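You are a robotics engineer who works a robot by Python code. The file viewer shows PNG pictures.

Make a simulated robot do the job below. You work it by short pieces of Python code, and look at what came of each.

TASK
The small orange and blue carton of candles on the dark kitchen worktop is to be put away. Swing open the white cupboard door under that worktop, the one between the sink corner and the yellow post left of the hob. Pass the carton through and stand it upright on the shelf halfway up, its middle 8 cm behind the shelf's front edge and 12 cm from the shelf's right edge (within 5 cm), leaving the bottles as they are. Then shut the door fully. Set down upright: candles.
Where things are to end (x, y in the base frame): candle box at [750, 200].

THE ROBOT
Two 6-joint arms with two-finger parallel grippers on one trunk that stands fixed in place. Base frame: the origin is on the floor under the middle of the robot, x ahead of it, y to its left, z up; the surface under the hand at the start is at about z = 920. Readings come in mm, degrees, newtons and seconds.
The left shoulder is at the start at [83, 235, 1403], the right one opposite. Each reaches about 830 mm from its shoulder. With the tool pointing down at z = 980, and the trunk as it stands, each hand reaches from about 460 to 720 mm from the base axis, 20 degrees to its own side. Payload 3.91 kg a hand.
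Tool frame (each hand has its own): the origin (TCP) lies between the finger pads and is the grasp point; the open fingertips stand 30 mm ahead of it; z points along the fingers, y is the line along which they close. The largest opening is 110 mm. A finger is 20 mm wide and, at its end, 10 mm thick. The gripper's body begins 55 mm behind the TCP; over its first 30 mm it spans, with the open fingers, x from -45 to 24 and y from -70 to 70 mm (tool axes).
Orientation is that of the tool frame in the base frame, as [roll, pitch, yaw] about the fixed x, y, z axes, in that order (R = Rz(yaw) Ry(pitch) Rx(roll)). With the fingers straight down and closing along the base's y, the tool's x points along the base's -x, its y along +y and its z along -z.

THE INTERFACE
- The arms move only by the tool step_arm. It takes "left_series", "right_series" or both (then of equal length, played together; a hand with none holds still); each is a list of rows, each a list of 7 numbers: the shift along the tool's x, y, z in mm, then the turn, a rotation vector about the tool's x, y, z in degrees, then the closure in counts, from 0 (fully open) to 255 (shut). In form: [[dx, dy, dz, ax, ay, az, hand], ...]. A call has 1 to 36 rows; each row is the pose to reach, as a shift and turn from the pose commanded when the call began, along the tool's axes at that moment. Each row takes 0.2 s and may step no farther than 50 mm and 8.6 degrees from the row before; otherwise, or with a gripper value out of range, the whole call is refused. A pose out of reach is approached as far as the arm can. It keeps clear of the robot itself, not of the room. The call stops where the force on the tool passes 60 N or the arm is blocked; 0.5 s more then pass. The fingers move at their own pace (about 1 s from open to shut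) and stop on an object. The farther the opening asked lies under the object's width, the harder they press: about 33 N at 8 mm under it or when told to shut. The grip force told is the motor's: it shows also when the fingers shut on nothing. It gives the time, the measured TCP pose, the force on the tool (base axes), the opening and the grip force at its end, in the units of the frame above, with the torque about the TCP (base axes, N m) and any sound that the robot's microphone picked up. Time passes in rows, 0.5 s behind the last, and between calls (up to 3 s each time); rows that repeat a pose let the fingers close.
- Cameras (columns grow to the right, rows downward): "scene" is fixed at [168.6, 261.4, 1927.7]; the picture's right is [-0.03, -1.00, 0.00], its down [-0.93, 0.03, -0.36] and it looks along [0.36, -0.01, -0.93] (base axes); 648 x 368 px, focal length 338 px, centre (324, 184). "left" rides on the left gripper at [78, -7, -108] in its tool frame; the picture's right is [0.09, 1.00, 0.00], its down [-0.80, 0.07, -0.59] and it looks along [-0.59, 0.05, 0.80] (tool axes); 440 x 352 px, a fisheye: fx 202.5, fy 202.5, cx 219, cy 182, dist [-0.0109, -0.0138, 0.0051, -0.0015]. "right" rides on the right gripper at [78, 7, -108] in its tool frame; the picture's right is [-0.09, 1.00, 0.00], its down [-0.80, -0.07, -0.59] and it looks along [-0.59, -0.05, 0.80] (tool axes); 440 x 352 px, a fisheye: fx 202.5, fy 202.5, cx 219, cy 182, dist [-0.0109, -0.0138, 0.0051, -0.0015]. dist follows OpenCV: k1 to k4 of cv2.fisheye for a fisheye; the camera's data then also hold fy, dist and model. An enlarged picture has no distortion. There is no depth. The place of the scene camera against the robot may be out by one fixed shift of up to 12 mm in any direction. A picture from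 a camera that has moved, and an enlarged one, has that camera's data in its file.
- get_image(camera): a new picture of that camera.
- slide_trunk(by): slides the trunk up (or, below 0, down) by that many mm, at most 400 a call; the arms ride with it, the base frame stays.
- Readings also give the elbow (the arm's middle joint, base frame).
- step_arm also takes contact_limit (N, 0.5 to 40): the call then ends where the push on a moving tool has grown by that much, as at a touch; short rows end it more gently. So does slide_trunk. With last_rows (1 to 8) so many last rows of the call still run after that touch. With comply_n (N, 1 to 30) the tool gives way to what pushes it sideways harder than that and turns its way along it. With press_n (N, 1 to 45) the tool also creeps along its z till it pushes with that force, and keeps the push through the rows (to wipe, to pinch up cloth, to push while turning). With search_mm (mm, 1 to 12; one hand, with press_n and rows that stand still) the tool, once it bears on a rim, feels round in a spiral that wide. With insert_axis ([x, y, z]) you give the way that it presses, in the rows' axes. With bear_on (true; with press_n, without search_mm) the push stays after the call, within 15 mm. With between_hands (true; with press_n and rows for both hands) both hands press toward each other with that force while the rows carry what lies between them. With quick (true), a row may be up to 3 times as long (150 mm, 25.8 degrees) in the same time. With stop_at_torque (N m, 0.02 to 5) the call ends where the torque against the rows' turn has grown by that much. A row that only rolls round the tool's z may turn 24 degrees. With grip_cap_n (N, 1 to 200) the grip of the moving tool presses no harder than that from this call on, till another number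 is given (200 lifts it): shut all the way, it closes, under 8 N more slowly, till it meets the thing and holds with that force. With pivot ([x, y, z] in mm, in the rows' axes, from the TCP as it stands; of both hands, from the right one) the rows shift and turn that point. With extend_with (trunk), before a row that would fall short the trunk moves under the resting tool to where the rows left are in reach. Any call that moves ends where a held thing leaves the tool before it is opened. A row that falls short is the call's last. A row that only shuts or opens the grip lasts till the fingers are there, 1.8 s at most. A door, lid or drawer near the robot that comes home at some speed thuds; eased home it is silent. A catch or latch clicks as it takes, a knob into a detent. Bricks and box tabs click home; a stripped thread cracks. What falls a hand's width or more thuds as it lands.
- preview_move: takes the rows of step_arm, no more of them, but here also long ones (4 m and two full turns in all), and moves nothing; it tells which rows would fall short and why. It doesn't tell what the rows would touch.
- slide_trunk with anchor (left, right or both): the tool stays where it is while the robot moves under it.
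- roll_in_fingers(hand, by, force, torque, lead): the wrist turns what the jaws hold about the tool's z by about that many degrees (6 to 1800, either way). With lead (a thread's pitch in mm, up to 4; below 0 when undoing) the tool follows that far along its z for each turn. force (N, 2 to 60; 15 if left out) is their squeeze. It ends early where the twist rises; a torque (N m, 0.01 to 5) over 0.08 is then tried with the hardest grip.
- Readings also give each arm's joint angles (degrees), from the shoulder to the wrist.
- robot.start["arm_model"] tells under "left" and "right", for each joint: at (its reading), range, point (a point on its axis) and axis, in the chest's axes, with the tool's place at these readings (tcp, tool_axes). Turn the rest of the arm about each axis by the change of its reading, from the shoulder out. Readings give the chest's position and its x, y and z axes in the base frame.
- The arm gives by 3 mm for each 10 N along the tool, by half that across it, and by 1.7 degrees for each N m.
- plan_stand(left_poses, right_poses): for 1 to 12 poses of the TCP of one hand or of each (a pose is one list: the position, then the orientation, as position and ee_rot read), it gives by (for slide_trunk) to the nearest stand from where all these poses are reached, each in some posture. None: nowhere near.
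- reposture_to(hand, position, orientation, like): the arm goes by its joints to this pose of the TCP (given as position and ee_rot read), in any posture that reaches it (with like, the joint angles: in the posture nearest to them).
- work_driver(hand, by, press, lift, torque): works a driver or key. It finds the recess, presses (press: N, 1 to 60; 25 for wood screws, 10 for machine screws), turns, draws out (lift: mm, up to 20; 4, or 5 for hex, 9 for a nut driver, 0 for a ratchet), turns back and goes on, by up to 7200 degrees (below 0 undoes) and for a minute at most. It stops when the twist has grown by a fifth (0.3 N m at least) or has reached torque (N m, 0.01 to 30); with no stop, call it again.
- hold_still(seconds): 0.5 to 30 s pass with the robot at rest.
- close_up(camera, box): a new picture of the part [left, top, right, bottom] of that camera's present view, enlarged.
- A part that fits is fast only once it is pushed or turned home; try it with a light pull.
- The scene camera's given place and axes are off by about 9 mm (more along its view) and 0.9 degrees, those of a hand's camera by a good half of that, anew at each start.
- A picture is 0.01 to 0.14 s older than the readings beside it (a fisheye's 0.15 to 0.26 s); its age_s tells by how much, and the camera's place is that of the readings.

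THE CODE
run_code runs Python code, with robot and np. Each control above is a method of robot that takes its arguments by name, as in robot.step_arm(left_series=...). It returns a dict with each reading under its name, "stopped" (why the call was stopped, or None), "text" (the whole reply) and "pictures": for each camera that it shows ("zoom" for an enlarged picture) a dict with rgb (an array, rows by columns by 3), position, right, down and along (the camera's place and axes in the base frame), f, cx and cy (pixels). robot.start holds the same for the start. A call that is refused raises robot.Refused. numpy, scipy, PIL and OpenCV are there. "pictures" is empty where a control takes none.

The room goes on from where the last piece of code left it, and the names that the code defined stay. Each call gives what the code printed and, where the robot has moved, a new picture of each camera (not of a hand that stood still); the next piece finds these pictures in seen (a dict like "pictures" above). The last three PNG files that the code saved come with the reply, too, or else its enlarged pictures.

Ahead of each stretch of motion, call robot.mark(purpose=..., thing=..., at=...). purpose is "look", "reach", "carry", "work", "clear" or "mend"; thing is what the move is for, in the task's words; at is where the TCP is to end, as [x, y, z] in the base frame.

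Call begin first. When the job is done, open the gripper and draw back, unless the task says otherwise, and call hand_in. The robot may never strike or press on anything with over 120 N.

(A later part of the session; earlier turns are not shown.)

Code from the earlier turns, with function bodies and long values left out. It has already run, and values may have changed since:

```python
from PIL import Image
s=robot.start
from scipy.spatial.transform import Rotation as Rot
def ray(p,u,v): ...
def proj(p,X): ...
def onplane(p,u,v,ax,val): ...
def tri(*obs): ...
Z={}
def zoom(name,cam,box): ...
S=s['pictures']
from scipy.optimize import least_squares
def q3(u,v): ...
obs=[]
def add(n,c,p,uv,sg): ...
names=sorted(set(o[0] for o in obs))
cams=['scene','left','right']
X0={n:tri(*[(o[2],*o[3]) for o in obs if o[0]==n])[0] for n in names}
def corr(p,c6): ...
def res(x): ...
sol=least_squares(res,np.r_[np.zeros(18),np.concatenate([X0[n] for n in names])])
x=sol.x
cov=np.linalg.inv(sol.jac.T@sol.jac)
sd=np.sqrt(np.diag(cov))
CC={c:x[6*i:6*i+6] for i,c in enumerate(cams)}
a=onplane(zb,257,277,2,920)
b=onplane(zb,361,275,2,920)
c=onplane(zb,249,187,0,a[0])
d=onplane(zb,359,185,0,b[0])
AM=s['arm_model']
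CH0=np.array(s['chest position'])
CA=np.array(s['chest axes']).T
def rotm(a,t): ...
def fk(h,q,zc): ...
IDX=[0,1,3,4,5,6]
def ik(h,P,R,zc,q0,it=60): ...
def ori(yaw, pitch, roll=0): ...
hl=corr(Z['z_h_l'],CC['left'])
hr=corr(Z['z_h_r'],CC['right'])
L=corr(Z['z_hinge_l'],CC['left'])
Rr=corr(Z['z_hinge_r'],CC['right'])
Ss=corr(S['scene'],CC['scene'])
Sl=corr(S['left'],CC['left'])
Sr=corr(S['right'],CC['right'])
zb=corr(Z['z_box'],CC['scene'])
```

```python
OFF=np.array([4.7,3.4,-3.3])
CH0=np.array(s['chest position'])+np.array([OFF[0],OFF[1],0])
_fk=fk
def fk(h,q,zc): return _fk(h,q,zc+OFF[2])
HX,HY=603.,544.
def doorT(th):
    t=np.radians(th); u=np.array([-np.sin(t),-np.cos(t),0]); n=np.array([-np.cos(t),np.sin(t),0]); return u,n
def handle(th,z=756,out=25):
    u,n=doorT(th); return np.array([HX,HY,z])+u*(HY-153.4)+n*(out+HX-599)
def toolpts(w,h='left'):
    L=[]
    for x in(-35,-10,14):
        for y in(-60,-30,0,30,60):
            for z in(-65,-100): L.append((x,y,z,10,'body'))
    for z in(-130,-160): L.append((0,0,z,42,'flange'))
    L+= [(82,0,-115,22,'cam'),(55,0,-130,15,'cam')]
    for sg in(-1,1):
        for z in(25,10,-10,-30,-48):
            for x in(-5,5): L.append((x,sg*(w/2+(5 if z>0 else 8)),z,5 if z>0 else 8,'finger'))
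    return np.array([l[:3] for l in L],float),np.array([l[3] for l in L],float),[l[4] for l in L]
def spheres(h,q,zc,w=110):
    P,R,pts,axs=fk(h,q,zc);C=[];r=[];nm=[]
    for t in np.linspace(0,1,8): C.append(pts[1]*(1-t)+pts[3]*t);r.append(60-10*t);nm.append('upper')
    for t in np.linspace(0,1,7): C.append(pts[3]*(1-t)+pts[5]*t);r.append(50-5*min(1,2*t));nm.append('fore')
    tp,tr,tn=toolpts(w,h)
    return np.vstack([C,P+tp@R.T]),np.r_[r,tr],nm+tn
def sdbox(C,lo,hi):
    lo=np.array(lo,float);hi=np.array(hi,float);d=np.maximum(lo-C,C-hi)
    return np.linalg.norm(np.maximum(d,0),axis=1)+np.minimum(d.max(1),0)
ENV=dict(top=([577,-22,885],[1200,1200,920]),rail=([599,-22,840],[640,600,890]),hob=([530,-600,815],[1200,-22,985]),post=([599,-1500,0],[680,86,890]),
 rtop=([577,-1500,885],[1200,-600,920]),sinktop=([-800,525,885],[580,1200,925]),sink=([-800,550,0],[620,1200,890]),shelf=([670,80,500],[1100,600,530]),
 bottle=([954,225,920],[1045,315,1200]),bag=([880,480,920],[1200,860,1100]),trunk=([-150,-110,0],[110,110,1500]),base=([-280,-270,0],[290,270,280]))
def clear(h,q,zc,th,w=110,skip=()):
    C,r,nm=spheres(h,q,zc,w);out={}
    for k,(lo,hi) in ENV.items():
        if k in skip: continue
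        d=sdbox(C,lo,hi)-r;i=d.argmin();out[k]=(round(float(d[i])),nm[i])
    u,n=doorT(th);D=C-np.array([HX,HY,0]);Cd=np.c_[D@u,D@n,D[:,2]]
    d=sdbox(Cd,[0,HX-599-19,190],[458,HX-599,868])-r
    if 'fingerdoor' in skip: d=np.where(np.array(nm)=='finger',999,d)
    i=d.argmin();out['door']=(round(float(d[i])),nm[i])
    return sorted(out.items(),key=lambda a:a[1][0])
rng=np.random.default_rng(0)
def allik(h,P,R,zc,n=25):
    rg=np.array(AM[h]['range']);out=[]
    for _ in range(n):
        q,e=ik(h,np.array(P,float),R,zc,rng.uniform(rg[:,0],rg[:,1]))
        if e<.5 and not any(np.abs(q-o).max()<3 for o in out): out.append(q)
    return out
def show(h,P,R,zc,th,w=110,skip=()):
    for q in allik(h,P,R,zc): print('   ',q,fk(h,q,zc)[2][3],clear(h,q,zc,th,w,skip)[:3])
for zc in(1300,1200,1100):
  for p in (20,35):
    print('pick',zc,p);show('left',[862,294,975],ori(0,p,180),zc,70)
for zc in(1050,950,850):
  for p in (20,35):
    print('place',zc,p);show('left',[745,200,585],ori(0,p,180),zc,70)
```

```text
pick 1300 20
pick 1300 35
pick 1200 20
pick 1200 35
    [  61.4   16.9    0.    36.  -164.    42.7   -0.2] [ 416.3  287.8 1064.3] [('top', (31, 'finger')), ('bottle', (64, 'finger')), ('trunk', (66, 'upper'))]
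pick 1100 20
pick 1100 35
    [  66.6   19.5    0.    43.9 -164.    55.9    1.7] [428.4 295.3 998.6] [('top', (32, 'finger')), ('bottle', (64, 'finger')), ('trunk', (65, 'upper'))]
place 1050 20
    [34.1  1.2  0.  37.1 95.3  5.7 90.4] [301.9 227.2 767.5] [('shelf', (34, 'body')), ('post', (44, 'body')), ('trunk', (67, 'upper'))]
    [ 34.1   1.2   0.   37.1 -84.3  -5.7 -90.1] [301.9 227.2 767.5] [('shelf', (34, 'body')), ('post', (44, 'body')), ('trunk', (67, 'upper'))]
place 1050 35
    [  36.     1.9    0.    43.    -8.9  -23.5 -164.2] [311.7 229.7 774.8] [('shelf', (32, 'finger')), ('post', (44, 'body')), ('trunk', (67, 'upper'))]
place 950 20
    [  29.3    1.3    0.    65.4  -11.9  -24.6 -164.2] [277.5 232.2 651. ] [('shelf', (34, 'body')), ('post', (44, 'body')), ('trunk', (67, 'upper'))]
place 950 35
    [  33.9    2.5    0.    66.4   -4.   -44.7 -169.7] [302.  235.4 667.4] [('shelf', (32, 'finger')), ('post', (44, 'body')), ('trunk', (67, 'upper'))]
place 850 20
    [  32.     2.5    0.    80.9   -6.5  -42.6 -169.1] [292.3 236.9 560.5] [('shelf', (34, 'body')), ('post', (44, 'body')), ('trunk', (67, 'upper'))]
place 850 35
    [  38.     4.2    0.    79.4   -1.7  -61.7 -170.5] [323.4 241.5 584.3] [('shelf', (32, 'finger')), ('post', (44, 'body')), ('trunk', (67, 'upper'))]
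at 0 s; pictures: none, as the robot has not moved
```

```python
for zc in(1300,1250,1200,1100):
  for p in (25,35,45):
    print('pick',zc,p);show('left',[862,294,975],ori(0,p,0),zc,70)
for zc in(1100,1050,950):
  for p in (25,35,45):
    print('place',zc,p);show('left',[745,200,585],ori(0,p,0),zc,70)
for zc in(1400,1300,1200):
  for th,yaw,p in [(0,0,30),(0,-20,30),(0,-20,50),(35,-20,30),(70,-15,10),(70,-20,30)]:
    print('door',zc,th,yaw,p);R=ori(yaw,p,0);show('left',handle(th)-R[:,2]*14,R,zc,th,11,('fingerdoor',))
```

```text
pick 1300 25
pick 1300 35
pick 1300 45
pick 1250 25
    [ 56.1  15.    0.   32.3  16.9 -23.6  -2.4] [ 400.5  284.2 1082.1] [('top', (7, 'cam')), ('bottle', (62, 'finger')), ('trunk', (66, 'upper'))]
pick 1250 35
    [ 61.7  15.6   0.   25.7  17.6 -32.9  -3.2] [ 417.5  280.  1114.3] [('top', (32, 'finger')), ('bottle', (64, 'finger')), ('trunk', (66, 'upper'))]
pick 1250 45
pick 1200 25
    [ 55.9  16.2   0.   42.1  14.5 -33.1   1.1] [ 399.9  291.7 1033.4] [('top', (7, 'cam')), ('bottle', (62, 'finger')), ('trunk', (66, 'upper'))]
pick 1200 35
    [ 61.4  16.9   0.   36.   15.9 -42.7  -0.2] [ 416.3  287.8 1064.3] [('top', (32, 'finger')), ('bottle', (64, 'finger')), ('trunk', (66, 'upper'))]
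pick 1200 45
    [ 70.8  17.3   0.   20.3  17.7 -46.8  -3.3] [ 437.6  276.4 1119.7] [('top', (29, 'finger')), ('trunk', (65, 'upper')), ('bottle', (66, 'finger'))]
pick 1100 25
    [ 60.7  18.9   0.   51.2  14.6 -47.1   3.4] [413.8 300.9 964.1] [('top', (7, 'cam')), ('bottle', (62, 'finger')), ('trunk', (66, 'upper'))]
pick 1100 35
    [ 66.6  19.5   0.   43.8  16.  -55.9   1.7] [428.5 295.3 998.6] [('top', (32, 'finger')), ('bottle', (64, 'finger')), ('trunk', (65, 'upper'))]
pick 1100 45
    [ 75.2  19.7   0.   29.7  17.  -60.6  -1. ] [ 443.3  283.9 1049.8] [('top', (29, 'finger')), ('trunk', (65, 'upper')), ('bottle', (66, 'finger'))]
place 1100 25
place 1100 35
    [ 45.8   2.    0.   13.2 -51.3  -5.1  60.9] [355.9 219.4 866.2] [('shelf', (32, 'finger')), ('post', (44, 'body')), ('trunk', (67, 'upper'))]
    [  45.8    2.     0.    13.2  128.3    5.1 -118.7] [355.9 219.4 866.3] [('shelf', (32, 'finger')), ('post', (44, 'body')), ('trunk', (67, 'upper'))]
place 1100 45
    [ 51.4   2.6   0.    7.1  -7.3 -12.6  18.5] [378.6 216.4 893.8] [('shelf', (29, 'finger')), ('post', (44, 'body')), ('rail', (46, 'fore'))]
place 1050 25
    [ 34.1   1.4   0.   40.3 -30.  -10.2  35.9] [302.1 228.1 767.6] [('shelf', (35, 'finger')), ('post', (44, 'body')), ('trunk', (67, 'upper'))]
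    [  34.1    1.3    0.    40.3  149.9   10.2 -144.1] [302.1 228.1 767.6] [('shelf', (35, 'finger')), ('post', (44, 'body')), ('trunk', (67, 'upper'))]
place 1050 35
    [ 36.    1.9   0.   43.   -8.9 -23.5  15.8] [311.6 229.6 774.8] [('shelf', (32, 'finger')), ('post', (44, 'body')), ('trunk', (67, 'upper'))]
place 1050 45
    [ 39.8   2.6   0.   41.2  -2.7 -35.2  11.2] [330.4 230.2 790.5] [('shelf', (29, 'finger')), ('post', (44, 'body')), ('trunk', (67, 'upper'))]
place 950 25
    [ 30.5   1.6   0.   66.4  -8.4 -31.6  12.9] [284.2 233.1 655.1] [('shelf', (35, 'finger')), ('post', (44, 'body')), ('trunk', (67, 'upper'))]
place 950 35
    [ 33.9   2.5   0.   66.4  -4.  -44.7  10.3] [302.  235.3 667.4] [('shelf', (32, 'finger')), ('post', (44, 'body')), ('trunk', (67, 'upper'))]
place 950 45
    [ 38.4   3.5   0.   63.6  -0.7 -56.1   9.2] [324.4 237.2 685.1] [('shelf', (29, 'finger')), ('post', (44, 'body')), ('trunk', (67, 'upper'))]
door 1400 0 0 30
    [  16.3   -6.4    0.    31.6 -148.7  -15.1  147.6] [ 200.3  193.9 1067.9] [('post', (53, 'finger')), ('trunk', (56, 'upper')), ('door', (66, 'body'))]
    [ 16.2  -6.4   0.   31.7  31.3  15.1 -32.4] [ 200.2  194.  1067.9] [('post', (53, 'finger')), ('trunk', (57, 'upper')), ('door', (66, 'body'))]
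door 1400 0 -20 30
    [  16.9   -0.6    0.    31.6  128.8  -17.5 -138.1] [ 206.8  228.9 1067.3] [('door', (42, 'body')), ('rail', (44, 'body')), ('post', (51, 'finger'))]
    [ 16.8  -0.6   0.   31.6 -51.3  17.5  42. ] [ 206.7  228.9 1067.3] [('door', (42, 'body')), ('rail', (44, 'body')), ('post', (51, 'finger'))]
door 1400 0 -20 50
    [ 16.8  -1.9   0.   45.5  21.9 -24.4 -32.8] [ 205.9  221.4 1067.3] [('rail', (17, 'body')), ('door', (17, 'body')), ('top', (22, 'body'))]
    [  16.8   -1.9    0.    45.5 -158.1   24.4  147.3] [ 205.8  221.3 1067.3] [('rail', (17, 'body')), ('door', (17, 'body')), ('top', (22, 'body'))]
door 1400 35 -20 30
    [ -19.2    5.6    0.    67.8  114.1  -25.1 -122.6] [ -15.7  269.  1061.7] [('door', (49, 'body')), ('trunk', (68, 'upper')), ('sinktop', (181, 'fore'))]
    [-19.2   5.6   0.   67.8 -65.9  25.1  57.5] [ -15.8  269.  1061.8] [('door', (49, 'body')), ('trunk', (68, 'upper')), ('sinktop', (181, 'fore'))]
door 1400 70 -15 10
door 1400 70 -20 30
    [-24.2  26.7   0.   48.7 -32.8  49.2  39.4] [ -44.2  389.1 1106.7] [('sinktop', (-7, 'fore')), ('door', (6, 'body')), ('sink', (7, 'fore'))]
    [ -24.1   26.6    0.    48.6  147.2  -49.2 -140.6] [ -44.1  389.  1106.6] [('sinktop', (-7, 'fore')), ('door', (6, 'body')), ('sink', (7, 'fore'))]
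door 1300 0 0 30
    [   3.3  -10.     0.    71.1  155.8   15.1 -164.5] [123.8 176.7 953.9] [('trunk', (18, 'upper')), ('post', (53, 'finger')), ('door', (66, 'body'))]
    [  3.3 -10.    0.   71.2 -24.2 -15.1  15.4] [123.8 176.8 953.9] [('trunk', (18, 'upper')), ('post', (53, 'finger')), ('door', (66, 'body'))]
door 1300 0 -20 30
    [   4.5   -2.3    0.    71.2 -138.2   22.8  129. ] [132.2 223.4 949.8] [('door', (42, 'body')), ('rail', (44, 'body')), ('post', (51, 'finger'))]
    [  4.5  -2.2   0.   71.2  41.8 -22.8 -51. ] [132.3 223.6 949.8] [('door', (42, 'body')), ('rail', (44, 'body')), ('post', (51, 'finger'))]
door 1300 0 -20 50
    [  9.8  -3.3   0.   75.9  11.5 -47.5 -23. ] [163.8 215.4 955.7] [('rail', (17, 'body')), ('door', (17, 'body')), ('top', (22, 'body'))]
door 1300 35 -20 30
    [-28.5   6.3   0.   96.1  72.7 -25.5 -76.7] [-71.4 267.7 982.5] [('door', (49, 'body')), ('trunk', (67, 'upper')), ('sinktop', (181, 'fore'))]
    [ -28.5    6.3    0.    96.2 -107.4   25.5  103.3] [-71.5 267.6 982.5] [('door', (49, 'body')), ('trunk', (67, 'upper')), ('sinktop', (181, 'fore'))]
door 1300 70 -15 10
    [-33.2  28.    0.   62.4 -12.2  58.   31. ] [ -94.4  390.6 1033.9] [('sink', (15, 'body')), ('door', (21, 'body')), ('sinktop', (25, 'fore'))]
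door 1300 70 -20 30
    [ -39.5   34.5    0.    81.   145.8  -34.2 -126.8] [-119.8  419.9 1072.7] [('sinktop', (-7, 'fore')), ('door', (6, 'body')), ('sink', (7, 'fore'))]
    [-39.5  34.6   0.   81.  -34.2  34.2  53.2] [-119.8  420.  1072.8] [('sinktop', (-7, 'fore')), ('door', (6, 'body')), ('sink', (7, 'fore'))]
door 1200 0 0 30
    [  0.4 -13.8   0.   93.8 -12.6 -34.   -1.5] [106.6 154.1 857.2] [('trunk', (-6, 'upper')), ('post', (53, 'finger')), ('door', (66, 'body'))]
door 1200 0 -20 30
    [  2.1  -3.5   0.   93.8  23.3 -40.5 -31.1] [117.4 216.5 848.5] [('door', (42, 'body')), ('rail', (44, 'body')), ('post', (51, 'finger'))]
    [   2.1   -3.5    0.    93.8 -156.8   40.5  148.9] [117.3 216.4 848.5] [('door', (42, 'body')), ('rail', (44, 'body')), ('post', (51, 'finger'))]
door 1200 0 -20 50
    [ 10.1  -4.1   0.   95.2   8.4 -66.9 -18.8] [165.7 210.4 856.5] [('rail', (17, 'body')), ('door', (17, 'body')), ('top', (22, 'body'))]
door 1200 35 -20 30
    [ -33.     8.6    0.   118.4 -132.2   34.4  134.6] [-98.  278.6 897.6] [('door', (49, 'body')), ('trunk', (67, 'upper')), ('sinktop', (181, 'fore'))]
    [-33.    8.7   0.  118.4  47.8 -34.4 -45.4] [-98.  278.8 897.6] [('door', (49, 'body')), ('trunk', (67, 'upper')), ('sinktop', (181, 'fore'))]
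door 1200 70 -15 10
    [-47.   37.    0.   89.6  -2.2  43.9  30.7] [-150.7  425.5 1008.4] [('sink', (15, 'body')), ('sinktop', (16, 'fore')), ('door', (21, 'body'))]
door 1200 70 -20 30
    [-51.9  47.7   0.  102.7 -20.3  22.1  52.1] [-146.5  471.4 1061. ] [('sinktop', (-14, 'fore')), ('door', (6, 'body')), ('sink', (7, 'fore'))]
at 0 s; pictures: none, as the robot has not moved
```

```python
from scipy.interpolate import PchipInterpolator as PC
for zc in (1403,1330,1260):
  for p in (20,28,36):
    yawf=PC([0,25,45,65],[-8,-27,-28,-20]);q=np.array([10,0,0,60,60,-25,-60.]);print('zc',zc,'p',p)
    for th in range(0,66,5):
        R=ori(yawf(th),p);q,e=ik('left',handle(th,752)-R[:,2]*18,R,zc,q)
        if th in(0,15,35,55,65): print('   ',th,q,round(e,1),clear('left',q,zc,th,11,('fingerdoor',))[:3])
for P,y,p in [([420,-60,1080],30,55),([420,-100,1080],30,55),([420,-130,1080],30,55)]:
    print(P);show('right',P,ori(y,p),1403,0);show('right',np.array(P)-[0,0,380],ori(y,p),1023,0)
```

```text
zc 1403 p 20
    0 [  17.2   -3.5    0.    22.3  164.   -30.3 -172. ] 52.8 [('post', (45, 'finger')), ('trunk', (64, 'upper')), ('door', (76, 'body'))]
    15 [   1.3    1.3    0.    41.2  138.6  -33.6 -150.5] 0.0 [('trunk', (68, 'upper')), ('door', (72, 'body')), ('rail', (137, 'finger'))]
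    35 [ -13.6    8.9    0.    51.9  133.4  -43.9 -143.8] 0.0 [('trunk', (68, 'upper')), ('door', (73, 'body')), ('sinktop', (157, 'fore'))]
    55 [ -19.    18.5    0.    44.3  145.7  -56.9 -149. ] 0.0 [('door', (46, 'body')), ('sinktop', (67, 'fore')), ('trunk', (68, 'upper'))]
    65 [ -18.    22.4    0.    34.1  154.4  -63.8 -151.9] 0.0 [('door', (26, 'body')), ('sinktop', (28, 'fore')), ('sink', (33, 'fore'))]
zc 1403 p 28
    0 [  16.9   -3.9    0.    27.9  164.   -17.3 -172. ] 21.6 [('post', (43, 'finger')), ('door', (61, 'body')), ('rail', (63, 'body'))]
    15 [  -1.8    0.6    0.    52.2  114.   -22.7 -126.6] 0.0 [('door', (63, 'body')), ('trunk', (68, 'upper')), ('top', (137, 'body'))]
    35 [ -16.6    8.5    0.    62.3  116.5  -33.9 -127.1] 0.0 [('door', (64, 'body')), ('trunk', (68, 'upper')), ('sinktop', (157, 'fore'))]
    55 [ -23.5   19.     0.    56.9  135.8  -44.1 -138.3] 0.0 [('door', (37, 'body')), ('sinktop', (63, 'fore')), ('trunk', (68, 'upper'))]
    65 [ -24.    23.4    0.    49.7  147.3  -48.6 -143.2] 0.0 [('door', (17, 'body')), ('sinktop', (22, 'fore')), ('sink', (37, 'fore'))]
zc 1403 p 36
    0 [  14.5   -4.4    0.    38.3  161.4   -1.5 -166.5] 0.0 [('door', (53, 'body')), ('rail', (54, 'body')), ('post', (54, 'finger'))]
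    15 [ -2.9  -0.2   0.   59.7  74.6 -19.4 -88.2] 0.0 [('door', (53, 'body')), ('trunk', (68, 'upper')), ('top', (125, 'body'))]
    35 [ -18.2    8.     0.    70.2   91.6  -28.8 -103.1] 0.0 [('door', (54, 'body')), ('trunk', (68, 'upper')), ('sinktop', (161, 'fore'))]
    55 [ -26.1   19.4    0.    66.5  119.9  -34.5 -122.1] 0.0 [('door', (27, 'body')), ('sinktop', (64, 'fore')), ('trunk', (67, 'upper'))]
    65 [ -27.4   24.2    0.    60.6  135.1  -36.9 -130.3] 0.0 [('door', (7, 'body')), ('sinktop', (18, 'fore')), ('sink', (42, 'fore'))]
zc 1330 p 20
    0 [   5.6   -5.5    0.    55.3  156.2   -9.6 -163.7] 0.0 [('trunk', (48, 'upper')), ('post', (54, 'finger')), ('door', (72, 'body'))]
    15 [  -9.1    0.3    0.    70.5  104.8  -24.4 -114.8] 0.0 [('trunk', (68, 'upper')), ('door', (72, 'body')), ('rail', (137, 'finger'))]
    35 [ -23.4    9.8    0.    77.9  116.9  -35.4 -121.9] 0.0 [('trunk', (68, 'upper')), ('door', (73, 'body')), ('sinktop', (158, 'fore'))]
    55 [ -31.1   21.8    0.    72.4  140.8  -44.4 -135.9] 0.0 [('door', (46, 'body')), ('sinktop', (67, 'fore')), ('trunk', (67, 'upper'))]
    65 [ -32.7   26.5    0.    66.3  153.6  -48.1 -141.8] 0.0 [('door', (26, 'body')), ('sinktop', (27, 'fore')), ('sink', (33, 'fore'))]
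zc 1330 p 28
    0 [  4.9  -6.    0.   62.   27.4  -5.9 -35.5] 0.0 [('trunk', (44, 'upper')), ('post', (54, 'finger')), ('door', (63, 'body'))]
    15 [ -9.7  -0.5   0.   77.   70.7 -23.4 -81.8] 0.0 [('door', (63, 'body')), ('trunk', (68, 'upper')), ('top', (137, 'body'))]
    35 [-24.6   9.6   0.   85.   94.1 -30.9 -99.8] 0.0 [('door', (64, 'body')), ('trunk', (67, 'upper')), ('sinktop', (157, 'fore'))]
    55 [ -33.4   22.8    0.    80.6  126.9  -35.1 -121.7] 0.0 [('door', (37, 'body')), ('sinktop', (63, 'fore')), ('trunk', (67, 'upper'))]
    65 [ -35.5   28.     0.    75.1  143.7  -37.1 -131.3] 0.0 [('door', (17, 'body')), ('sinktop', (22, 'fore')), ('sink', (37, 'fore'))]
zc 1330 p 36
    0 [  5.6  -6.4   0.   66.4   3.6 -18.4 -12. ] 0.0 [('trunk', (43, 'upper')), ('door', (53, 'body')), ('rail', (54, 'body'))]
    15 [ -9.2  -1.3   0.   81.9  43.3 -29.1 -55.9] 0.0 [('door', (53, 'body')), ('trunk', (68, 'upper')), ('top', (125, 'body'))]
    35 [-24.8   9.1   0.   91.   68.8 -32.1 -75.7] 0.0 [('door', (54, 'body')), ('trunk', (67, 'upper')), ('sinktop', (161, 'fore'))]
    55 [ -34.6   23.5    0.    87.6  105.4  -29.5 -100.1] 0.0 [('door', (27, 'body')), ('sinktop', (64, 'fore')), ('trunk', (67, 'upper'))]
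    65 [ -37.3   29.4    0.    82.6  126.5  -28.5 -113.4] 0.0 [('door', (7, 'body')), ('sinktop', (18, 'fore')), ('sink', (42, 'fore'))]
zc 1260 p 20
    0 [ -0.2  -7.6   0.   76.7  33.9  -8.9 -43.5] 0.0 [('trunk', (32, 'upper')), ('post', (54, 'finger')), ('door', (72, 'body'))]
    15 [-14.1  -0.6   0.   89.7  72.7 -25.8 -80.7] 0.0 [('trunk', (68, 'upper')), ('door', (72, 'body')), ('rail', (137, 'finger'))]
    35 [-29.3  11.5   0.   96.4 100.1 -31.7 -99.8] 0.0 [('trunk', (67, 'upper')), ('door', (73, 'body')), ('sinktop', (158, 'fore'))]
    55 [ -39.2   26.5    0.    91.3  137.7  -35.6 -125.5] 0.0 [('door', (46, 'body')), ('sinktop', (65, 'fore')), ('trunk', (67, 'upper'))]
    65 [ -41.9   32.1    0.    85.8  155.7  -38.2 -136.5] 0.0 [('sinktop', (24, 'fore')), ('door', (26, 'body')), ('sink', (33, 'fore'))]
zc 1260 p 28
    0 [  0.6  -8.1   0.   81.2   8.5 -20.8 -18.7] 0.0 [('trunk', (29, 'upper')), ('post', (54, 'finger')), ('door', (63, 'body'))]
    15 [-13.5  -1.4   0.   94.7  47.3 -31.5 -56.8] 0.0 [('door', (63, 'body')), ('trunk', (68, 'upper')), ('top', (137, 'body'))]
    35 [-29.5  11.5   0.  102.4  75.6 -32.3 -76. ] 0.0 [('door', (64, 'body')), ('trunk', (67, 'upper')), ('sinktop', (157, 'fore'))]
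    55 [ -40.6   28.1    0.    98.   119.4  -28.3 -106.6] 0.0 [('door', (37, 'body')), ('sinktop', (63, 'fore')), ('trunk', (67, 'upper'))]
    65 [ -43.9   34.4    0.    92.7  143.7  -28.3 -123.5] 0.0 [('door', (17, 'body')), ('sinktop', (21, 'fore')), ('sink', (37, 'fore'))]
zc 1260 p 36
    0 [  2.5  -8.3   0.   84.1   1.4 -33.1 -12. ] 0.0 [('trunk', (28, 'upper')), ('door', (53, 'body')), ('rail', (54, 'body'))]
    15 [-12.   -2.2   0.   98.4  31.2 -40.6 -42.3] 0.0 [('door', (53, 'body')), ('trunk', (63, 'upper')), ('top', (125, 'body'))]
    35 [-28.7  11.1   0.  107.3  55.  -38.1 -56.5] 0.0 [('door', (54, 'body')), ('trunk', (67, 'upper')), ('sinktop', (161, 'fore'))]
    55 [-41.   29.5   0.  103.9  92.7 -25.9 -79.3] 0.0 [('door', (27, 'body')), ('sinktop', (64, 'fore')), ('trunk', (67, 'upper'))]
    65 [-45.   36.6   0.   98.9 120.6 -21.3 -99. ] 0.0 [('door', (7, 'body')), ('sinktop', (18, 'fore')), ('sink', (42, 'fore'))]
[420, -60, 1080]
[420, -100, 1080]
[420, -130, 1080]
    [  -1.4  -17.2    0.   133.2    2.2 -102.3  -34.3] [  96.9 -128.7 1065.1] [('trunk', (-31, 'upper')), ('hob', (95, 'finger')), ('post', (213, 'finger'))]
    [  -1.4  -17.2    0.   133.2    2.2 -102.3  -34.3] [  96.9 -128.7  685.1] [('trunk', (-31, 'upper')), ('hob', (87, 'body')), ('post', (128, 'finger'))]
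at 0 s; pictures: none, as the robot has not moved
```

```python
from scipy.interpolate import CubicSpline
def Rof(e): return Rot.from_euler('xyz',e,degrees=True).as_matrix()
ST=dict(s)
CMD={h:(np.array(s[h+'_position'],float),Rof(s[h+'_ee_rot'])) for h in('left','right')}
def cnt(w): return float(np.clip(255*(1-w/110),0,255))
def ypr(R):
    z=R[:,2];Y=R[:,1];yaw=np.degrees(np.arctan2(-Y[0],Y[1]));y=np.radians(yaw)
    return yaw,np.degrees(np.arctan2(-z[2],z[0]*np.cos(y)+z[1]*np.sin(y)))
def ease(n,a=.25):
    t=np.linspace(0,1,400);v=np.minimum(1,np.minimum(t,1-t)/a+.12);c=np.cumsum(v);c=(c-c[0])/(c[-1]-c[0]);return np.interp(np.arange(1,n+1)/n,t,c)
def path(wps,n=None,step=35,astep=6):
    # wps: list of (P,R,width) -> eased smooth list of poses
    Ps=np.array([w[0] for w in wps],float);R0=wps[0][1]
    rv=np.array([Rot.from_matrix(w[1]@R0.T).as_rotvec() for w in wps]);W=np.array([w[2] for w in wps],float)
    d=np.maximum(np.linalg.norm(np.diff(Ps,axis=0),axis=1)/step,np.degrees(np.linalg.norm(np.diff(rv,axis=0),axis=1))/astep)+1e-3
    t=np.r_[0,np.cumsum(d)]
    if n is None: n=int(np.ceil(t[-1]*1.25))+1
    u=ease(n)*t[-1]
    return [(p,Rot.from_rotvec(r).as_matrix()@R0,float(w)) for p,r,w in zip(PC(t,Ps)(u),PC(t,rv)(u),np.interp(u,t,W))]
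def rows(h,poses,base=None):
    P0,R0=base or CMD[h]
    return [[float(v) for v in np.r_[R0.T@(np.array(p)-P0),np.degrees(Rot.from_matrix(R0.T@R).as_rotvec()),cnt(w)]] for p,R,w in poses]
def sim(h,poses,q,zc,th,skip=(),every=1):
    q=np.array(q,float)
    for i,(p,R,w) in enumerate(poses):
        q2,e=ik(h,np.array(p),R,zc,q);dq=np.abs(q2-q).max();q=q2
        t=th[i] if hasattr(th,'__len__') else th
        if i%every==0 or i==len(poses)-1 or e>1: print(i,np.round(p),np.round(ypr(R)),np.round(q[IDX]),'e%.0f dq%.0f'%(e,dq),'el',np.round(fk(h,q,zc)[2][3]),clear(h,q,zc,t,w,skip)[:2])
    return q
def report(r):
    global ST
    ST.update({k:v for k,v in r.items() if k!='pictures'});print(r['text'])
def go(left=None,right=None,**kw):
    a={}
    if left: a['left_series']=rows('left',left)
    if right: a['right_series']=rows('right',right)
    r=robot.step_arm(**a,**kw);report(r)
    for h,p in(('left',left),('right',right)):
        if p:
            if r['stopped'] or 'comply_n' in kw or 'press_n' in kw: sync(h)
            else: CMD[h]=(np.array(p[-1][0],float),p[-1][1])
    return r
def sync(h): CMD[h]=(np.array(ST[h+'_position'],float),Rof(ST[h+'_ee_rot']))
DZ=150
Rg=ori(-12,28);Pg=handle(0,754)-Rg[:,2]*18;Ppre=Pg-Rg[:,2]*75
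pl=path([(*CMD['left'],110),(Ppre+[0,0,DZ],Rg,50)],n=14)
pr=path([(*CMD['right'],110),([400,-170,1080],ori(40,62),110)],n=14)
ql=sim('left',pl,s['left_joint angles'],1403,0);qr=sim('right',pr,s['right_joint angles'],1403,0)
for zc in(1253,1150,1030): print(clear('right',qr,zc,0)[:3])
print(robot.preview_move(left_series=rows('left',pl),right_series=rows('right',pr))['text'])
yawf=PC([0,25,45,65],[-12,-28,-28,-20])
arc=[(handle(t,754+DZ)-ori(yawf(t),28)[:,2]*18,ori(yawf(t),28),11) for t in range(0,66,5)]
print(robot.preview_move(left_series=rows('left',pl+arc),right_series=rows('right',pr+[pr[-1]]*len(arc)))['text'])
```

```text
0 [ 407.  435. 1136.] [-0. 89.] [  10.   60.  115.   66. -110.   25.] e0 dq1 el [ 148.  538. 1230.] [('trunk', (68, 'upper')), ('sinktop', (183, 'finger'))]
1 [ 412.  422. 1127.] [-1. 86.] [   9.   57.  117.   62. -108.   25.] e0 dq3 el [ 146.  530. 1216.] [('trunk', (68, 'upper')), ('sinktop', (176, 'finger'))]
2 [ 418.  402. 1112.] [-2. 81.] [   7.   52.  120.   56. -105.   25.] e0 dq6 el [ 142.  514. 1191.] [('trunk', (68, 'upper')), ('sinktop', (170, 'finger'))]
3 [ 426.  378. 1095.] [-3. 75.] [   6.   46.  122.   48. -103.   23.] e0 dq8 el [ 135.  489. 1160.] [('trunk', (68, 'upper')), ('sinktop', (167, 'finger'))]
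4 [ 434.  354. 1078.] [-4. 70.] [  4.  39. 124.  40. -99.  19.] e0 dq8 el [ 125.  457. 1129.] [('trunk', (68, 'upper')), ('sinktop', (165, 'upper'))]
5 [ 442.  330. 1061.] [-5. 64.] [  1.  31. 124.  32. -95.  14.] e0 dq8 el [ 113.  419. 1101.] [('trunk', (68, 'upper')), ('sinktop', (156, 'upper'))]
6 [ 450.  306. 1044.] [-6. 59.] [ -1.  23. 124.  24. -89.   8.] e0 dq8 el [  98.  377. 1079.] [('trunk', (68, 'upper')), ('top', (143, 'finger'))]
7 [ 457.  282. 1027.] [-7. 53.] [ -4.  16. 122.  18. -81.   2.] e0 dq8 el [  81.  334. 1063.] [('trunk', (68, 'upper')), ('top', (125, 'finger'))]
8 [ 465.  258. 1010.] [-8. 48.] [ -6.   9. 120.  14. -71.  -4.] e0 dq9 el [  66.  292. 1054.] [('trunk', (68, 'upper')), ('top', (108, 'finger'))]
9 [473. 234. 993.] [-9. 42.] [ -8.   3. 116.  12. -61. -11.] e0 dq10 el [  53.  254. 1051.] [('trunk', (68, 'upper')), ('top', (91, 'finger'))]
10 [481. 210. 976.] [-10.  37.] [-10.  -2. 111.  13. -50. -17.] e0 dq11 el [  44.  223. 1052.] [('trunk', (63, 'upper')), ('top', (75, 'finger'))]
11 [487. 190. 961.] [-11.  32.] [-11.  -6. 106.  15. -41. -24.] e0 dq9 el [  40.  202. 1054.] [('trunk', (42, 'upper')), ('top', (63, 'finger'))]
12 [492. 177. 952.] [-12.  29.] [-11.  -8. 103.  18. -35. -29.] e0 dq6 el [  40.  191. 1055.] [('trunk', (31, 'upper')), ('top', (55, 'finger'))]
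13 [494. 170. 948.] [-12.  28.] [-11.  -8. 101.  20. -32. -32.] e0 dq3 el [  40.  187. 1056.] [('trunk', (27, 'upper')), ('top', (52, 'finger'))]
0 [ 595.   25. 1133.] [ 1. 89.] [  54.  -19.   65.   -7. -115.   22.] e7 dq3 el [ 348.  -84. 1209.] [('trunk', (42, 'upper')), ('hob', (117, 'finger'))]
1 [ 585.   15. 1130.] [ 3. 88.] [  51.  -19.   71.   -9. -115.   18.] e13 dq6 el [ 336.  -84. 1194.] [('trunk', (40, 'upper')), ('hob', (114, 'finger'))]
2 [ 570.    0. 1126.] [ 6. 86.] [  46.  -20.   79.  -12. -115.   12.] e19 dq8 el [ 317.  -85. 1174.] [('trunk', (36, 'upper')), ('hob', (111, 'finger'))]
3 [ 552.  -18. 1121.] [ 9. 84.] [  40.  -21.   88.  -15. -115.    4.] e23 dq9 el [ 294.  -85. 1154.] [('trunk', (33, 'upper')), ('hob', (107, 'finger'))]
4 [ 535.  -35. 1117.] [13. 81.] [  35.  -22.   96.  -17. -115.   -3.] e24 dq8 el [ 272.  -86. 1138.] [('trunk', (29, 'upper')), ('hob', (103, 'finger'))]
5 [ 517.  -53. 1112.] [17. 78.] [  30.  -22.  103.  -17. -115.  -10.] e24 dq7 el [ 251.  -89. 1124.] [('trunk', (23, 'upper')), ('hob', (99, 'finger'))]
6 [ 499.  -71. 1107.] [20. 76.] [  25.  -22.  109.  -16. -115.  -17.] e23 dq6 el [ 231.  -94. 1111.] [('trunk', (20, 'upper')), ('hob', (95, 'finger'))]
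7 [ 482.  -88. 1102.] [24. 73.] [  21.  -20.  115.  -14. -115.  -22.] e22 dq6 el [ 212. -103. 1098.] [('trunk', (15, 'upper')), ('hob', (91, 'finger'))]
8 [ 464. -106. 1097.] [27. 71.] [  17.  -18.  120.  -10. -115.  -26.] e21 dq5 el [ 194. -117. 1086.] [('trunk', (14, 'upper')), ('hob', (89, 'finger'))]
9 [ 446. -124. 1093.] [31. 68.] [  13.  -15.  125.   -4. -115.  -29.] e19 dq6 el [ 176. -138. 1074.] [('trunk', (15, 'upper')), ('hob', (90, 'finger'))]
10 [ 429. -141. 1088.] [34. 66.] [   9.  -11.  129.    4. -115.  -30.] e14 dq7 el [ 156. -165. 1063.] [('trunk', (22, 'upper')), ('hob', (93, 'finger'))]
11 [ 414. -156. 1084.] [37. 64.] [   6.   -6.  132.   11. -115.  -30.] e6 dq7 el [ 138. -194. 1055.] [('trunk', (38, 'upper')), ('hob', (97, 'finger'))]
12 [ 405. -165. 1081.] [39. 63.] [   3.   -3.  134.   16. -114.  -29.] e0 dq5 el [ 124. -216. 1052.] [('trunk', (57, 'upper')), ('hob', (102, 'finger'))]
13 [ 400. -170. 1080.] [40. 62.] [   2.   -1.  135.   18. -113.  -29.] e0 dq2 el [ 118. -226. 1051.] [('trunk', (62, 'upper')), ('hob', (104, 'finger'))]
[('trunk', (62, 'upper')), ('hob', (74, 'finger')), ('post', (144, 'finger'))]
[('trunk', (62, 'upper')), ('hob', (74, 'finger')), ('post', (143, 'finger'))]
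[('trunk', (62, 'upper')), ('hob', (87, 'body')), ('post', (143, 'finger'))]
right hand would fall short: row 2, 3, 4, 5, 6, 7, 8, 9, 10, 11, 12, 13, 14 (row 2: joint 5 at its end (1 is at the shoulder); short by 15.0 mm and 2.0 degrees; another posture of the arm reaches the last pose; with extend_with the robot looks for a place from which the rows are in reach)
right hand would fall short: row 2, 3, 4, 5, 6, 7, 8, 9, 10, 11, 12, 13, 14, 15, 16, 17, 18, 19, 20, 21, 22, 23, 24, 25, 26, 27, 28 (row 2: joint 5 at its end (1 is at the shoulder); short by 15.0 mm and 2.0 degrees; another posture of the arm reaches the last pose; with extend_with the robot looks for a place from which the rows are in reach)
at 0 s; pictures: scene
```

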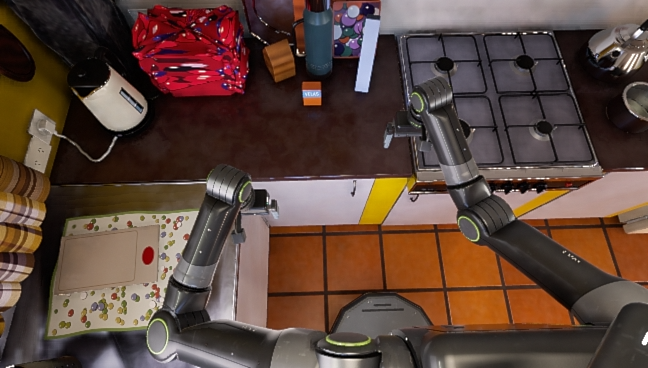

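```python
def jpath(h,q0,q1,zc,n,w0,w1):
    q0=np.array(q0,float);P0,R0,_,_=fk(h,q0,zc);dP=CMD[h][0]-P0;out=[]
    for u in ease(n):
        P,R,_,_=fk(h,q0+(q1-q0)*u,zc);out.append((P+dP*(1-u),Rot.from_matrix(R).as_matrix(),w0+(w1-w0)*u))
    return out
qr1,e=ik('right',np.array([410,-170,1060.]),ori(38,56),1403,qr);print(qr1,e)
pr=jpath('right',s['right_joint angles'],qr1,1403,14,110,110)
sim('right',pr,s['right_joint angles'],1403,0)
for zc in(1253,1150,1030): print(clear('right',qr1,zc,0)[:3])
Rg=ori(-14,28);Pg=handle(0,754)-Rg[:,2]*18;Ppre=Pg-Rg[:,2]*65
pl=path([(*CMD['left'],110),(Ppre+[0,0,DZ],Rg,50)],n=14)
sim('left',pl,s['left_joint angles'],1403,0,every=20)
print(robot.preview_move(left_series=rows('left',pl),right_series=rows('right',pr))['text'])
```

```text
[  -2.5    0.2    0.   131.7   21.  -100.7  -29.3] 0.009435903331942708
0 [ 599.   25. 1130.] [ 1. 90.] [  54.  -18.   64.   -5. -115.   23.] e1 dq2 el [ 351.  -88. 1210.] [('trunk', (43, 'upper')), ('hob', (113, 'finger'))]
1 [ 597.   14. 1120.] [ 2. 89.] [  52.  -17.   67.   -4. -114.   20.] e0 dq3 el [ 345.  -96. 1196.] [('trunk', (44, 'upper')), ('hob', (102, 'finger'))]
2 [ 593.   -2. 1107.] [ 4. 87.] [  47.  -16.   73.   -2. -113.   16.] e0 dq5 el [ 333. -109. 1177.] [('trunk', (45, 'upper')), ('hob', (85, 'finger'))]
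3 [ 586.  -22. 1092.] [ 7. 84.] [  42.  -14.   79.    1. -112.   12.] e0 dq6 el [ 317. -123. 1154.] [('trunk', (46, 'upper')), ('hob', (68, 'finger'))]
4 [ 575.  -42. 1079.] [10. 81.] [  37.  -12.   85.    3. -111.    7.] e0 dq6 el [ 299. -138. 1134.] [('trunk', (47, 'upper')), ('hob', (53, 'finger'))]
5 [ 562.  -63. 1068.] [14. 77.] [  32.  -11.   91.    5. -109.    2.] e0 dq6 el [ 278. -152. 1115.] [('hob', (41, 'finger')), ('trunk', (48, 'upper'))]
6 [ 546.  -83. 1060.] [17. 73.] [  27.   -9.   97.    8. -108.   -3.] e0 dq6 el [ 254. -166. 1098.] [('hob', (32, 'finger')), ('trunk', (50, 'upper'))]
7 [ 527. -103. 1053.] [21. 70.] [  21.   -7.  103.   10. -107.   -7.] e0 dq6 el [ 228. -179. 1083.] [('hob', (26, 'finger')), ('trunk', (51, 'upper'))]
8 [ 505. -121. 1050.] [24. 66.] [  16.   -6.  109.   12. -106.  -12.] e0 dq6 el [ 201. -192. 1070.] [('hob', (24, 'finger')), ('trunk', (53, 'upper'))]
9 [ 481. -137. 1049.] [28. 63.] [  11.   -4.  116.   15. -104.  -17.] e0 dq6 el [ 171. -204. 1061.] [('hob', (30, 'finger')), ('trunk', (55, 'upper'))]
10 [ 456. -152. 1051.] [32. 60.] [   6.   -2.  122.   17. -103.  -22.] e0 dq6 el [ 141. -216. 1054.] [('hob', (45, 'finger')), ('trunk', (59, 'upper'))]
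11 [ 433. -162. 1054.] [35. 58.] [   2.   -1.  127.   19. -102.  -25.] e0 dq5 el [ 115. -225. 1051.] [('trunk', (62, 'upper')), ('hob', (63, 'finger'))]
12 [ 417. -168. 1058.] [37. 57.] [  -1.   -0.  130.   20. -101.  -28.] e0 dq3 el [  97. -231. 1050.] [('trunk', (62, 'upper')), ('hob', (77, 'finger'))]
13 [ 410. -170. 1060.] [38. 56.] [  -2.    0.  132.   21. -101.  -29.] e0 dq2 el [  89. -234. 1049.] [('trunk', (62, 'upper')), ('hob', (84, 'finger'))]
[('trunk', (62, 'upper')), ('hob', (64, 'finger')), ('post', (133, 'finger'))]
[('trunk', (62, 'upper')), ('hob', (69, 'finger')), ('post', (133, 'finger'))]
[('trunk', (62, 'upper')), ('hob', (94, 'body')), ('post', (133, 'finger'))]
0 [ 408.  435. 1136.] [-0. 89.] [  10.   60.  115.   66. -110.   25.] e0 dq1 el [ 148.  538. 1230.] [('trunk', (68, 'upper')), ('sinktop', (183, 'finger'))]
13 [503. 171. 943.] [-14.  28.] [ -9.  -7.  99.  23. -32. -34.] e0 dq3 el [  50.  198. 1053.] [('trunk', (38, 'upper')), ('top', (41, 'finger'))]
every row is in reach
at 0 s; pictures: scene
```

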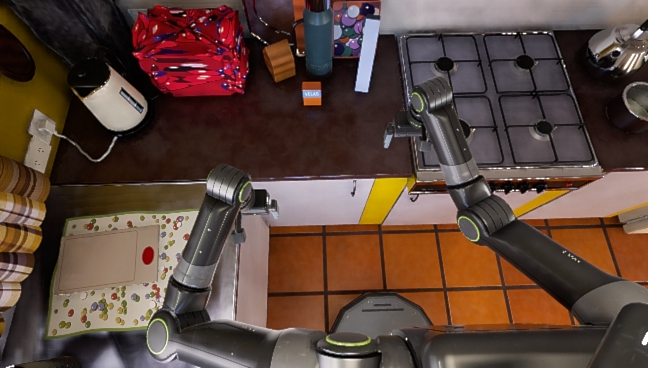

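```python
print('burner',tri((Ss,*q3(1634,382)),(Sr,*q3(122,560))))
print('grid corner',tri((Ss,*q3(1270,500)),(Sr,*q3(487,333))))
print('grid corner2',tri((Ss,*q3(1520,490)),(Sr,*q3(137,420))))
print('knob',tri((Ss,*q3(1620,575)),(Sr,*q3(97,338))), tri((Ss,*q3(1522,578)),(Sr,*q3(168,297))))
```

```text
burner (array([ 728.1, -486.6,  927.1]), [2.9, 2.9])
grid corner (array([601.9, -62.9, 923.8]), [2.9, 2.9])
grid corner2 (array([ 587.5, -305.4,  970.7]), [2.9, 2.9])
knob (array([ 526.3, -456.5,  865.6]), [3.0, 3.0]) (array([ 524.5, -346.3,  865. ]), [1.0, 1.0])
at 0 s; pictures: none, as the robot has not moved
```

```python
robot.mark(purpose='reach',thing='handle of the white cupboard door',at=[float(v) for v in Pg])
r=go(left=pl,right=pr)
P1=r['pictures']
if not r['stopped'] and np.linalg.norm(np.array(r['left_position'])-pl[-1][0])<10 and np.linalg.norm(np.array(r['right_position'])-pr[-1][0])<15:
    r=robot.slide_trunk(by=-DZ);report(r)
    for h in CMD: CMD[h]=(CMD[h][0]-[0,0,DZ],CMD[h][1])
print(CMD['left'][0],CMD['right'][0])
```

```text
clock: 4.0
left_position: [501.8, 169.9, 945.6]
left_ee_rot: [-179.9, 62.0, 166.0]
left_contact_force: [0.4, 0.0, 0.2]
left_torque: [-0.03, 0.0, 0.0]
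left_width: 50.8
left_gripper_force: 0.1
left_joint angles: [-8.7, -6.1, 0.0, 98.3, 23.1, -32.2, -33.3]
left_elbow: [46.5, 199.3, 1055.8]
right_position: [405.8, -173.0, 1060.0]
right_ee_rot: [179.7, 34.2, -142.4]
right_contact_force: [0.3, -0.5, -1.1]
right_torque: [0.02, 0.03, -0.01]
right_width: 110.1
right_gripper_force: 0.1
right_joint angles: [-3.2, -0.1, 0.0, 131.6, 21.0, -99.9, -29.6]
right_elbow: [80.1, -234.3, 1051.8]
left joints allow a turn about the tool's z of: [140.0, -200.0]
right joints allow a turn about the tool's z of: [200.0, -140.0]
trunk travel left (down, up): [-898.0, 42.0]
chest position: [3.3, 0.4, 1403.2]
chest axes: [[1.0, 0.0, -0.0021], [0.0, 1.0, 0.0001], [0.0021, -0.0001, 1.0]]
clock: 6.4
left_position: [501.6, 169.3, 795.7]
left_ee_rot: [-179.8, 62.0, 166.0]
left_contact_force: [0.9, 0.3, -0.1]
left_torque: [-0.01, -0.01, 0.01]
left_width: 50.8
left_gripper_force: 0.1
left_joint angles: [-8.7, -6.1, 0.0, 98.6, 23.0, -32.4, -33.1]
left_elbow: [49.7, 198.7, 906.3]
right_position: [405.9, -172.0, 910.4]
right_ee_rot: [179.7, 34.2, -142.4]
right_contact_force: [0.3, 0.1, 0.1]
right_torque: [-0.02, -0.01, 0.02]
right_width: 110.1
right_gripper_force: 0.1
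right_joint angles: [-3.0, -0.1, 0.0, 131.7, 21.0, -100.1, -29.5]
right_elbow: [80.2, -235.0, 901.5]
trunk travel left (down, up): [-748.0, 192.0]
chest position: [3.6, -0.2, 1252.2]
chest axes: [[1.0, 0.0, -0.002], [0.0, 1.0, 0.0001], [0.002, -0.0001, 1.0]]
[502.9 171.1 793. ] [ 410. -170.  910.]
at 6 s; pictures: scene, right, left
```

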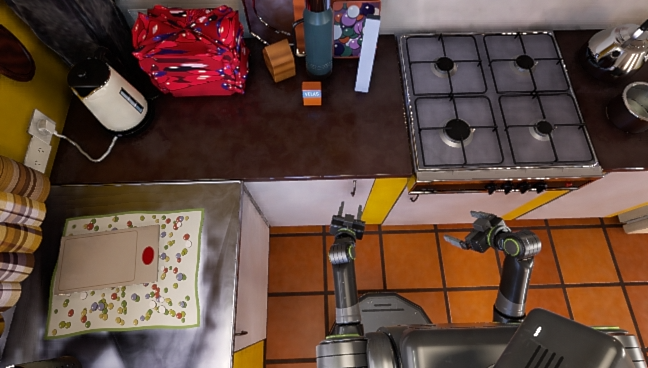

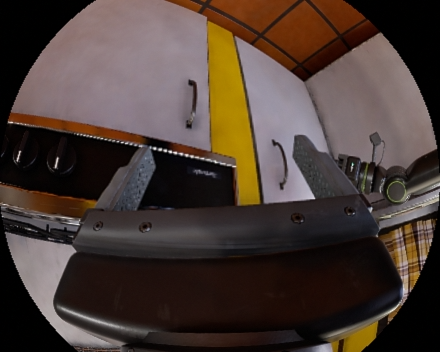

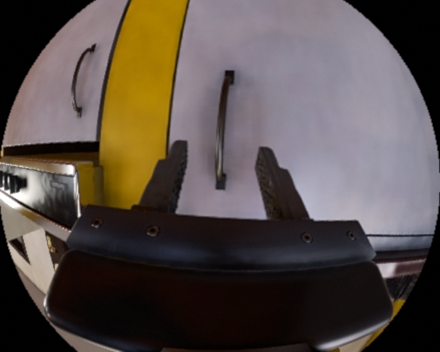

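```python
P2=dict(seen)
zoom('h2_l','left',[160,60,290,200]);zoom('h2_r','right',[245,130,315,200]);zoom('sinkh','scene',[205,300,285,366])
Image.fromarray(P1['left']['rgb']).resize((1320,1056),Image.LANCZOS).save('/workdir/runs/start0/p1_left.jpg')
```

```text
h2_l (440, 440, 3) 533.1 199.0 390.1
h2_r (440, 440, 3) 1102.4 -143.2 324.5
sinkh (368, 648, 3) 1885.9 764.5 -646.8
Traceback (most recent call last):
  File "code15", line 4, in <module>
    Image.fromarray(P1['left']['rgb']).resize((1320,1056),Image.LANCZOS).save('/workdir/runs/start0/p1_left.jpg')
                    ~~^^^^^^^^
KeyError: 'left'
at 6 s; pictures: h2_l.png, h2_r.png, sinkh.png
```

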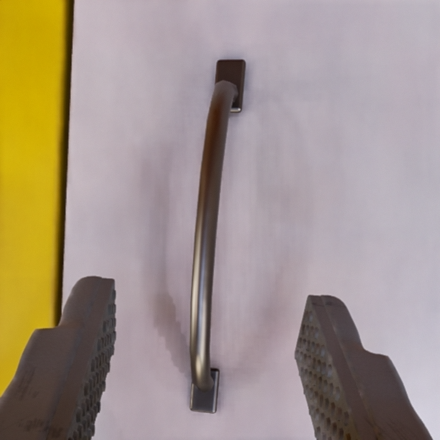

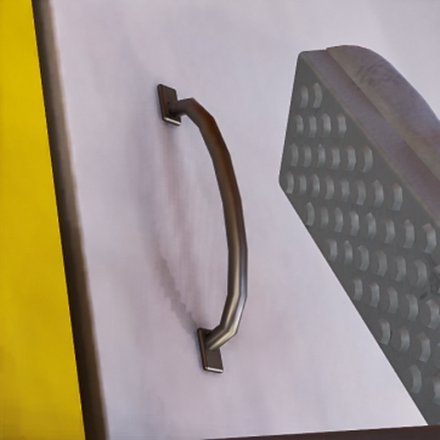

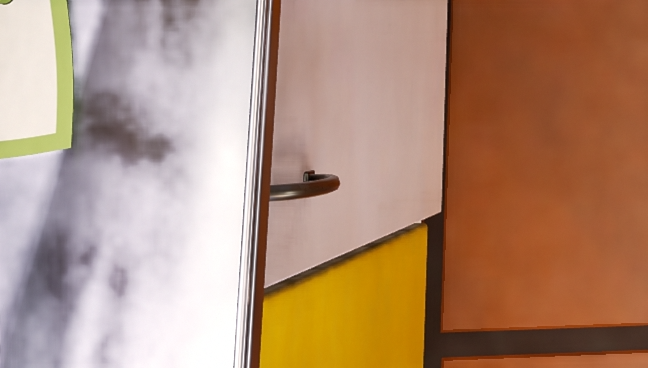

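View /workdir/runs/start0/p1_left.jpg

```text
The path /workdir/runs/start0/p1_left.jpg does not exist. Please provide a valid path.
```

```python
A,B=Z['h2_l'],Z['h2_r']
for n,a,b in [('bot R',(217,60),(157,85)),('bot L',(245,60),(176,89)),('top R',(191,411),(203,369)),('top L',(215,413),(223,373))]: print(n,tri((A,*a),(B,*b)))
for uv in [(190,108),(208,127),(225,170),(236,235),(237,292),(230,328)]:
    X=onplane(B,*uv,1,153.5);print(uv,X,proj(A,X))
for h,p in(('left',A),('right',B)):
    P=np.array(ST[h+'_position']);R=Rof(ST[h+'_ee_rot']);w=ST[h+'_width']/2
    print(h,[proj(p,P+R@[x,y,30]) for y in(-w,w) for x in(10,-10)])
sh=corr(Z['sinkh'],CC['scene'])
print('sink handle',onplane(sh,308,176,1,552),onplane(sh,308,176,2,690))
```

```text
bot R (array([600.2, 146.4, 677.8]), [0.3, 0.3])
bot L (array([598.5, 157.9, 678.1]), [0.8, 0.8])
top R (array([600.3, 146.5, 821.9]), [1.0, 1.0])
top L (array([599. , 157.8, 822. ]), [0.2, 0.2])
(190, 108) [589.2 153.5 693.9] [226.6  90.3]
(208, 127) [581.3 153.5 708. ] [220.3 121.8]
(225, 170) [576.6 153.5 732.5] [212.8 186.7]
(236, 235) [577.  153.5 764.5] [206.3 274. ]
(237, 292) [581.7 153.5 790. ] [203.4 340. ]
(230, 328) [588.4 153.5 804.7] [203.8 374.6]
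left [array([114.1, 283.1]), array([114.6, 343.8]), array([292.7, 297.2]), array([280.2, 355.8])]
right [array([-540.8,  160.3]), array([-500.9,  278.3]), array([257.7,  97. ]), array([240. , 223.9])]
sink handle [116.8 552.  697.6] [116.5 553.7 690. ]
at 6 s; pictures: none, as the robot has not moved
```

```python
ENV['sinkh']=([108,521,675],[126,552,825])
HX,HY=604.,542.
def handle(th,z=750):
    u,n=doorT(th); return np.array([HX,HY,z])+u*(HY-151.5)+n*(HX-575.3)
Rg=ori(-14,28);Pg=handle(0)-Rg[:,2]*16
bias=np.array(ST['left_position'])-CMD['left'][0];print(bias)
pl=path([(*CMD['left'],50),(Pg-bias,Rg,34)],n=5)
pl+= [(Pg-bias,Rg,0)]
r=go(left=pl);print(Pg)
```

```text
[-1.3 -1.8  2.7]
clock: 8.4
left_position: [562.4, 154.9, 757.9]
left_ee_rot: [-179.6, 61.9, 166.1]
left_contact_force: [-1.8, -1.9, -0.2]
left_torque: [-0.02, -0.04, -0.04]
left_width: 8.1
left_gripper_force: 32.7
left_joint angles: [2.1, -5.0, 0.0, 80.6, 23.5, -23.9, -32.4]
left_elbow: [111.6, 203.9, 906.4]
right_position: [407.1, -171.8, 909.9]
right_ee_rot: [179.7, 34.2, -142.4]
right_contact_force: [-0.8, 0.5, 0.5]
right_torque: [0.04, 0.03, 0.0]
right_width: 110.1
right_gripper_force: 0.1
right_joint angles: [-3.1, -0.1, 0.0, 131.7, 21.0, -100.0, -29.6]
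right_elbow: [80.2, -235.0, 901.5]
left joints allow a turn about the tool's z of: [140.0, -200.0]
trunk travel left (down, up): [-748.0, 192.0]
chest position: [4.0, -0.5, 1252.1]
chest axes: [[1.0, -0.0001, -0.0024], [0.0001, 1.0, 0.0004], [0.0024, -0.0004, 1.0]]
[561.6 154.9 757.5]
at 8 s; pictures: scene, left
```

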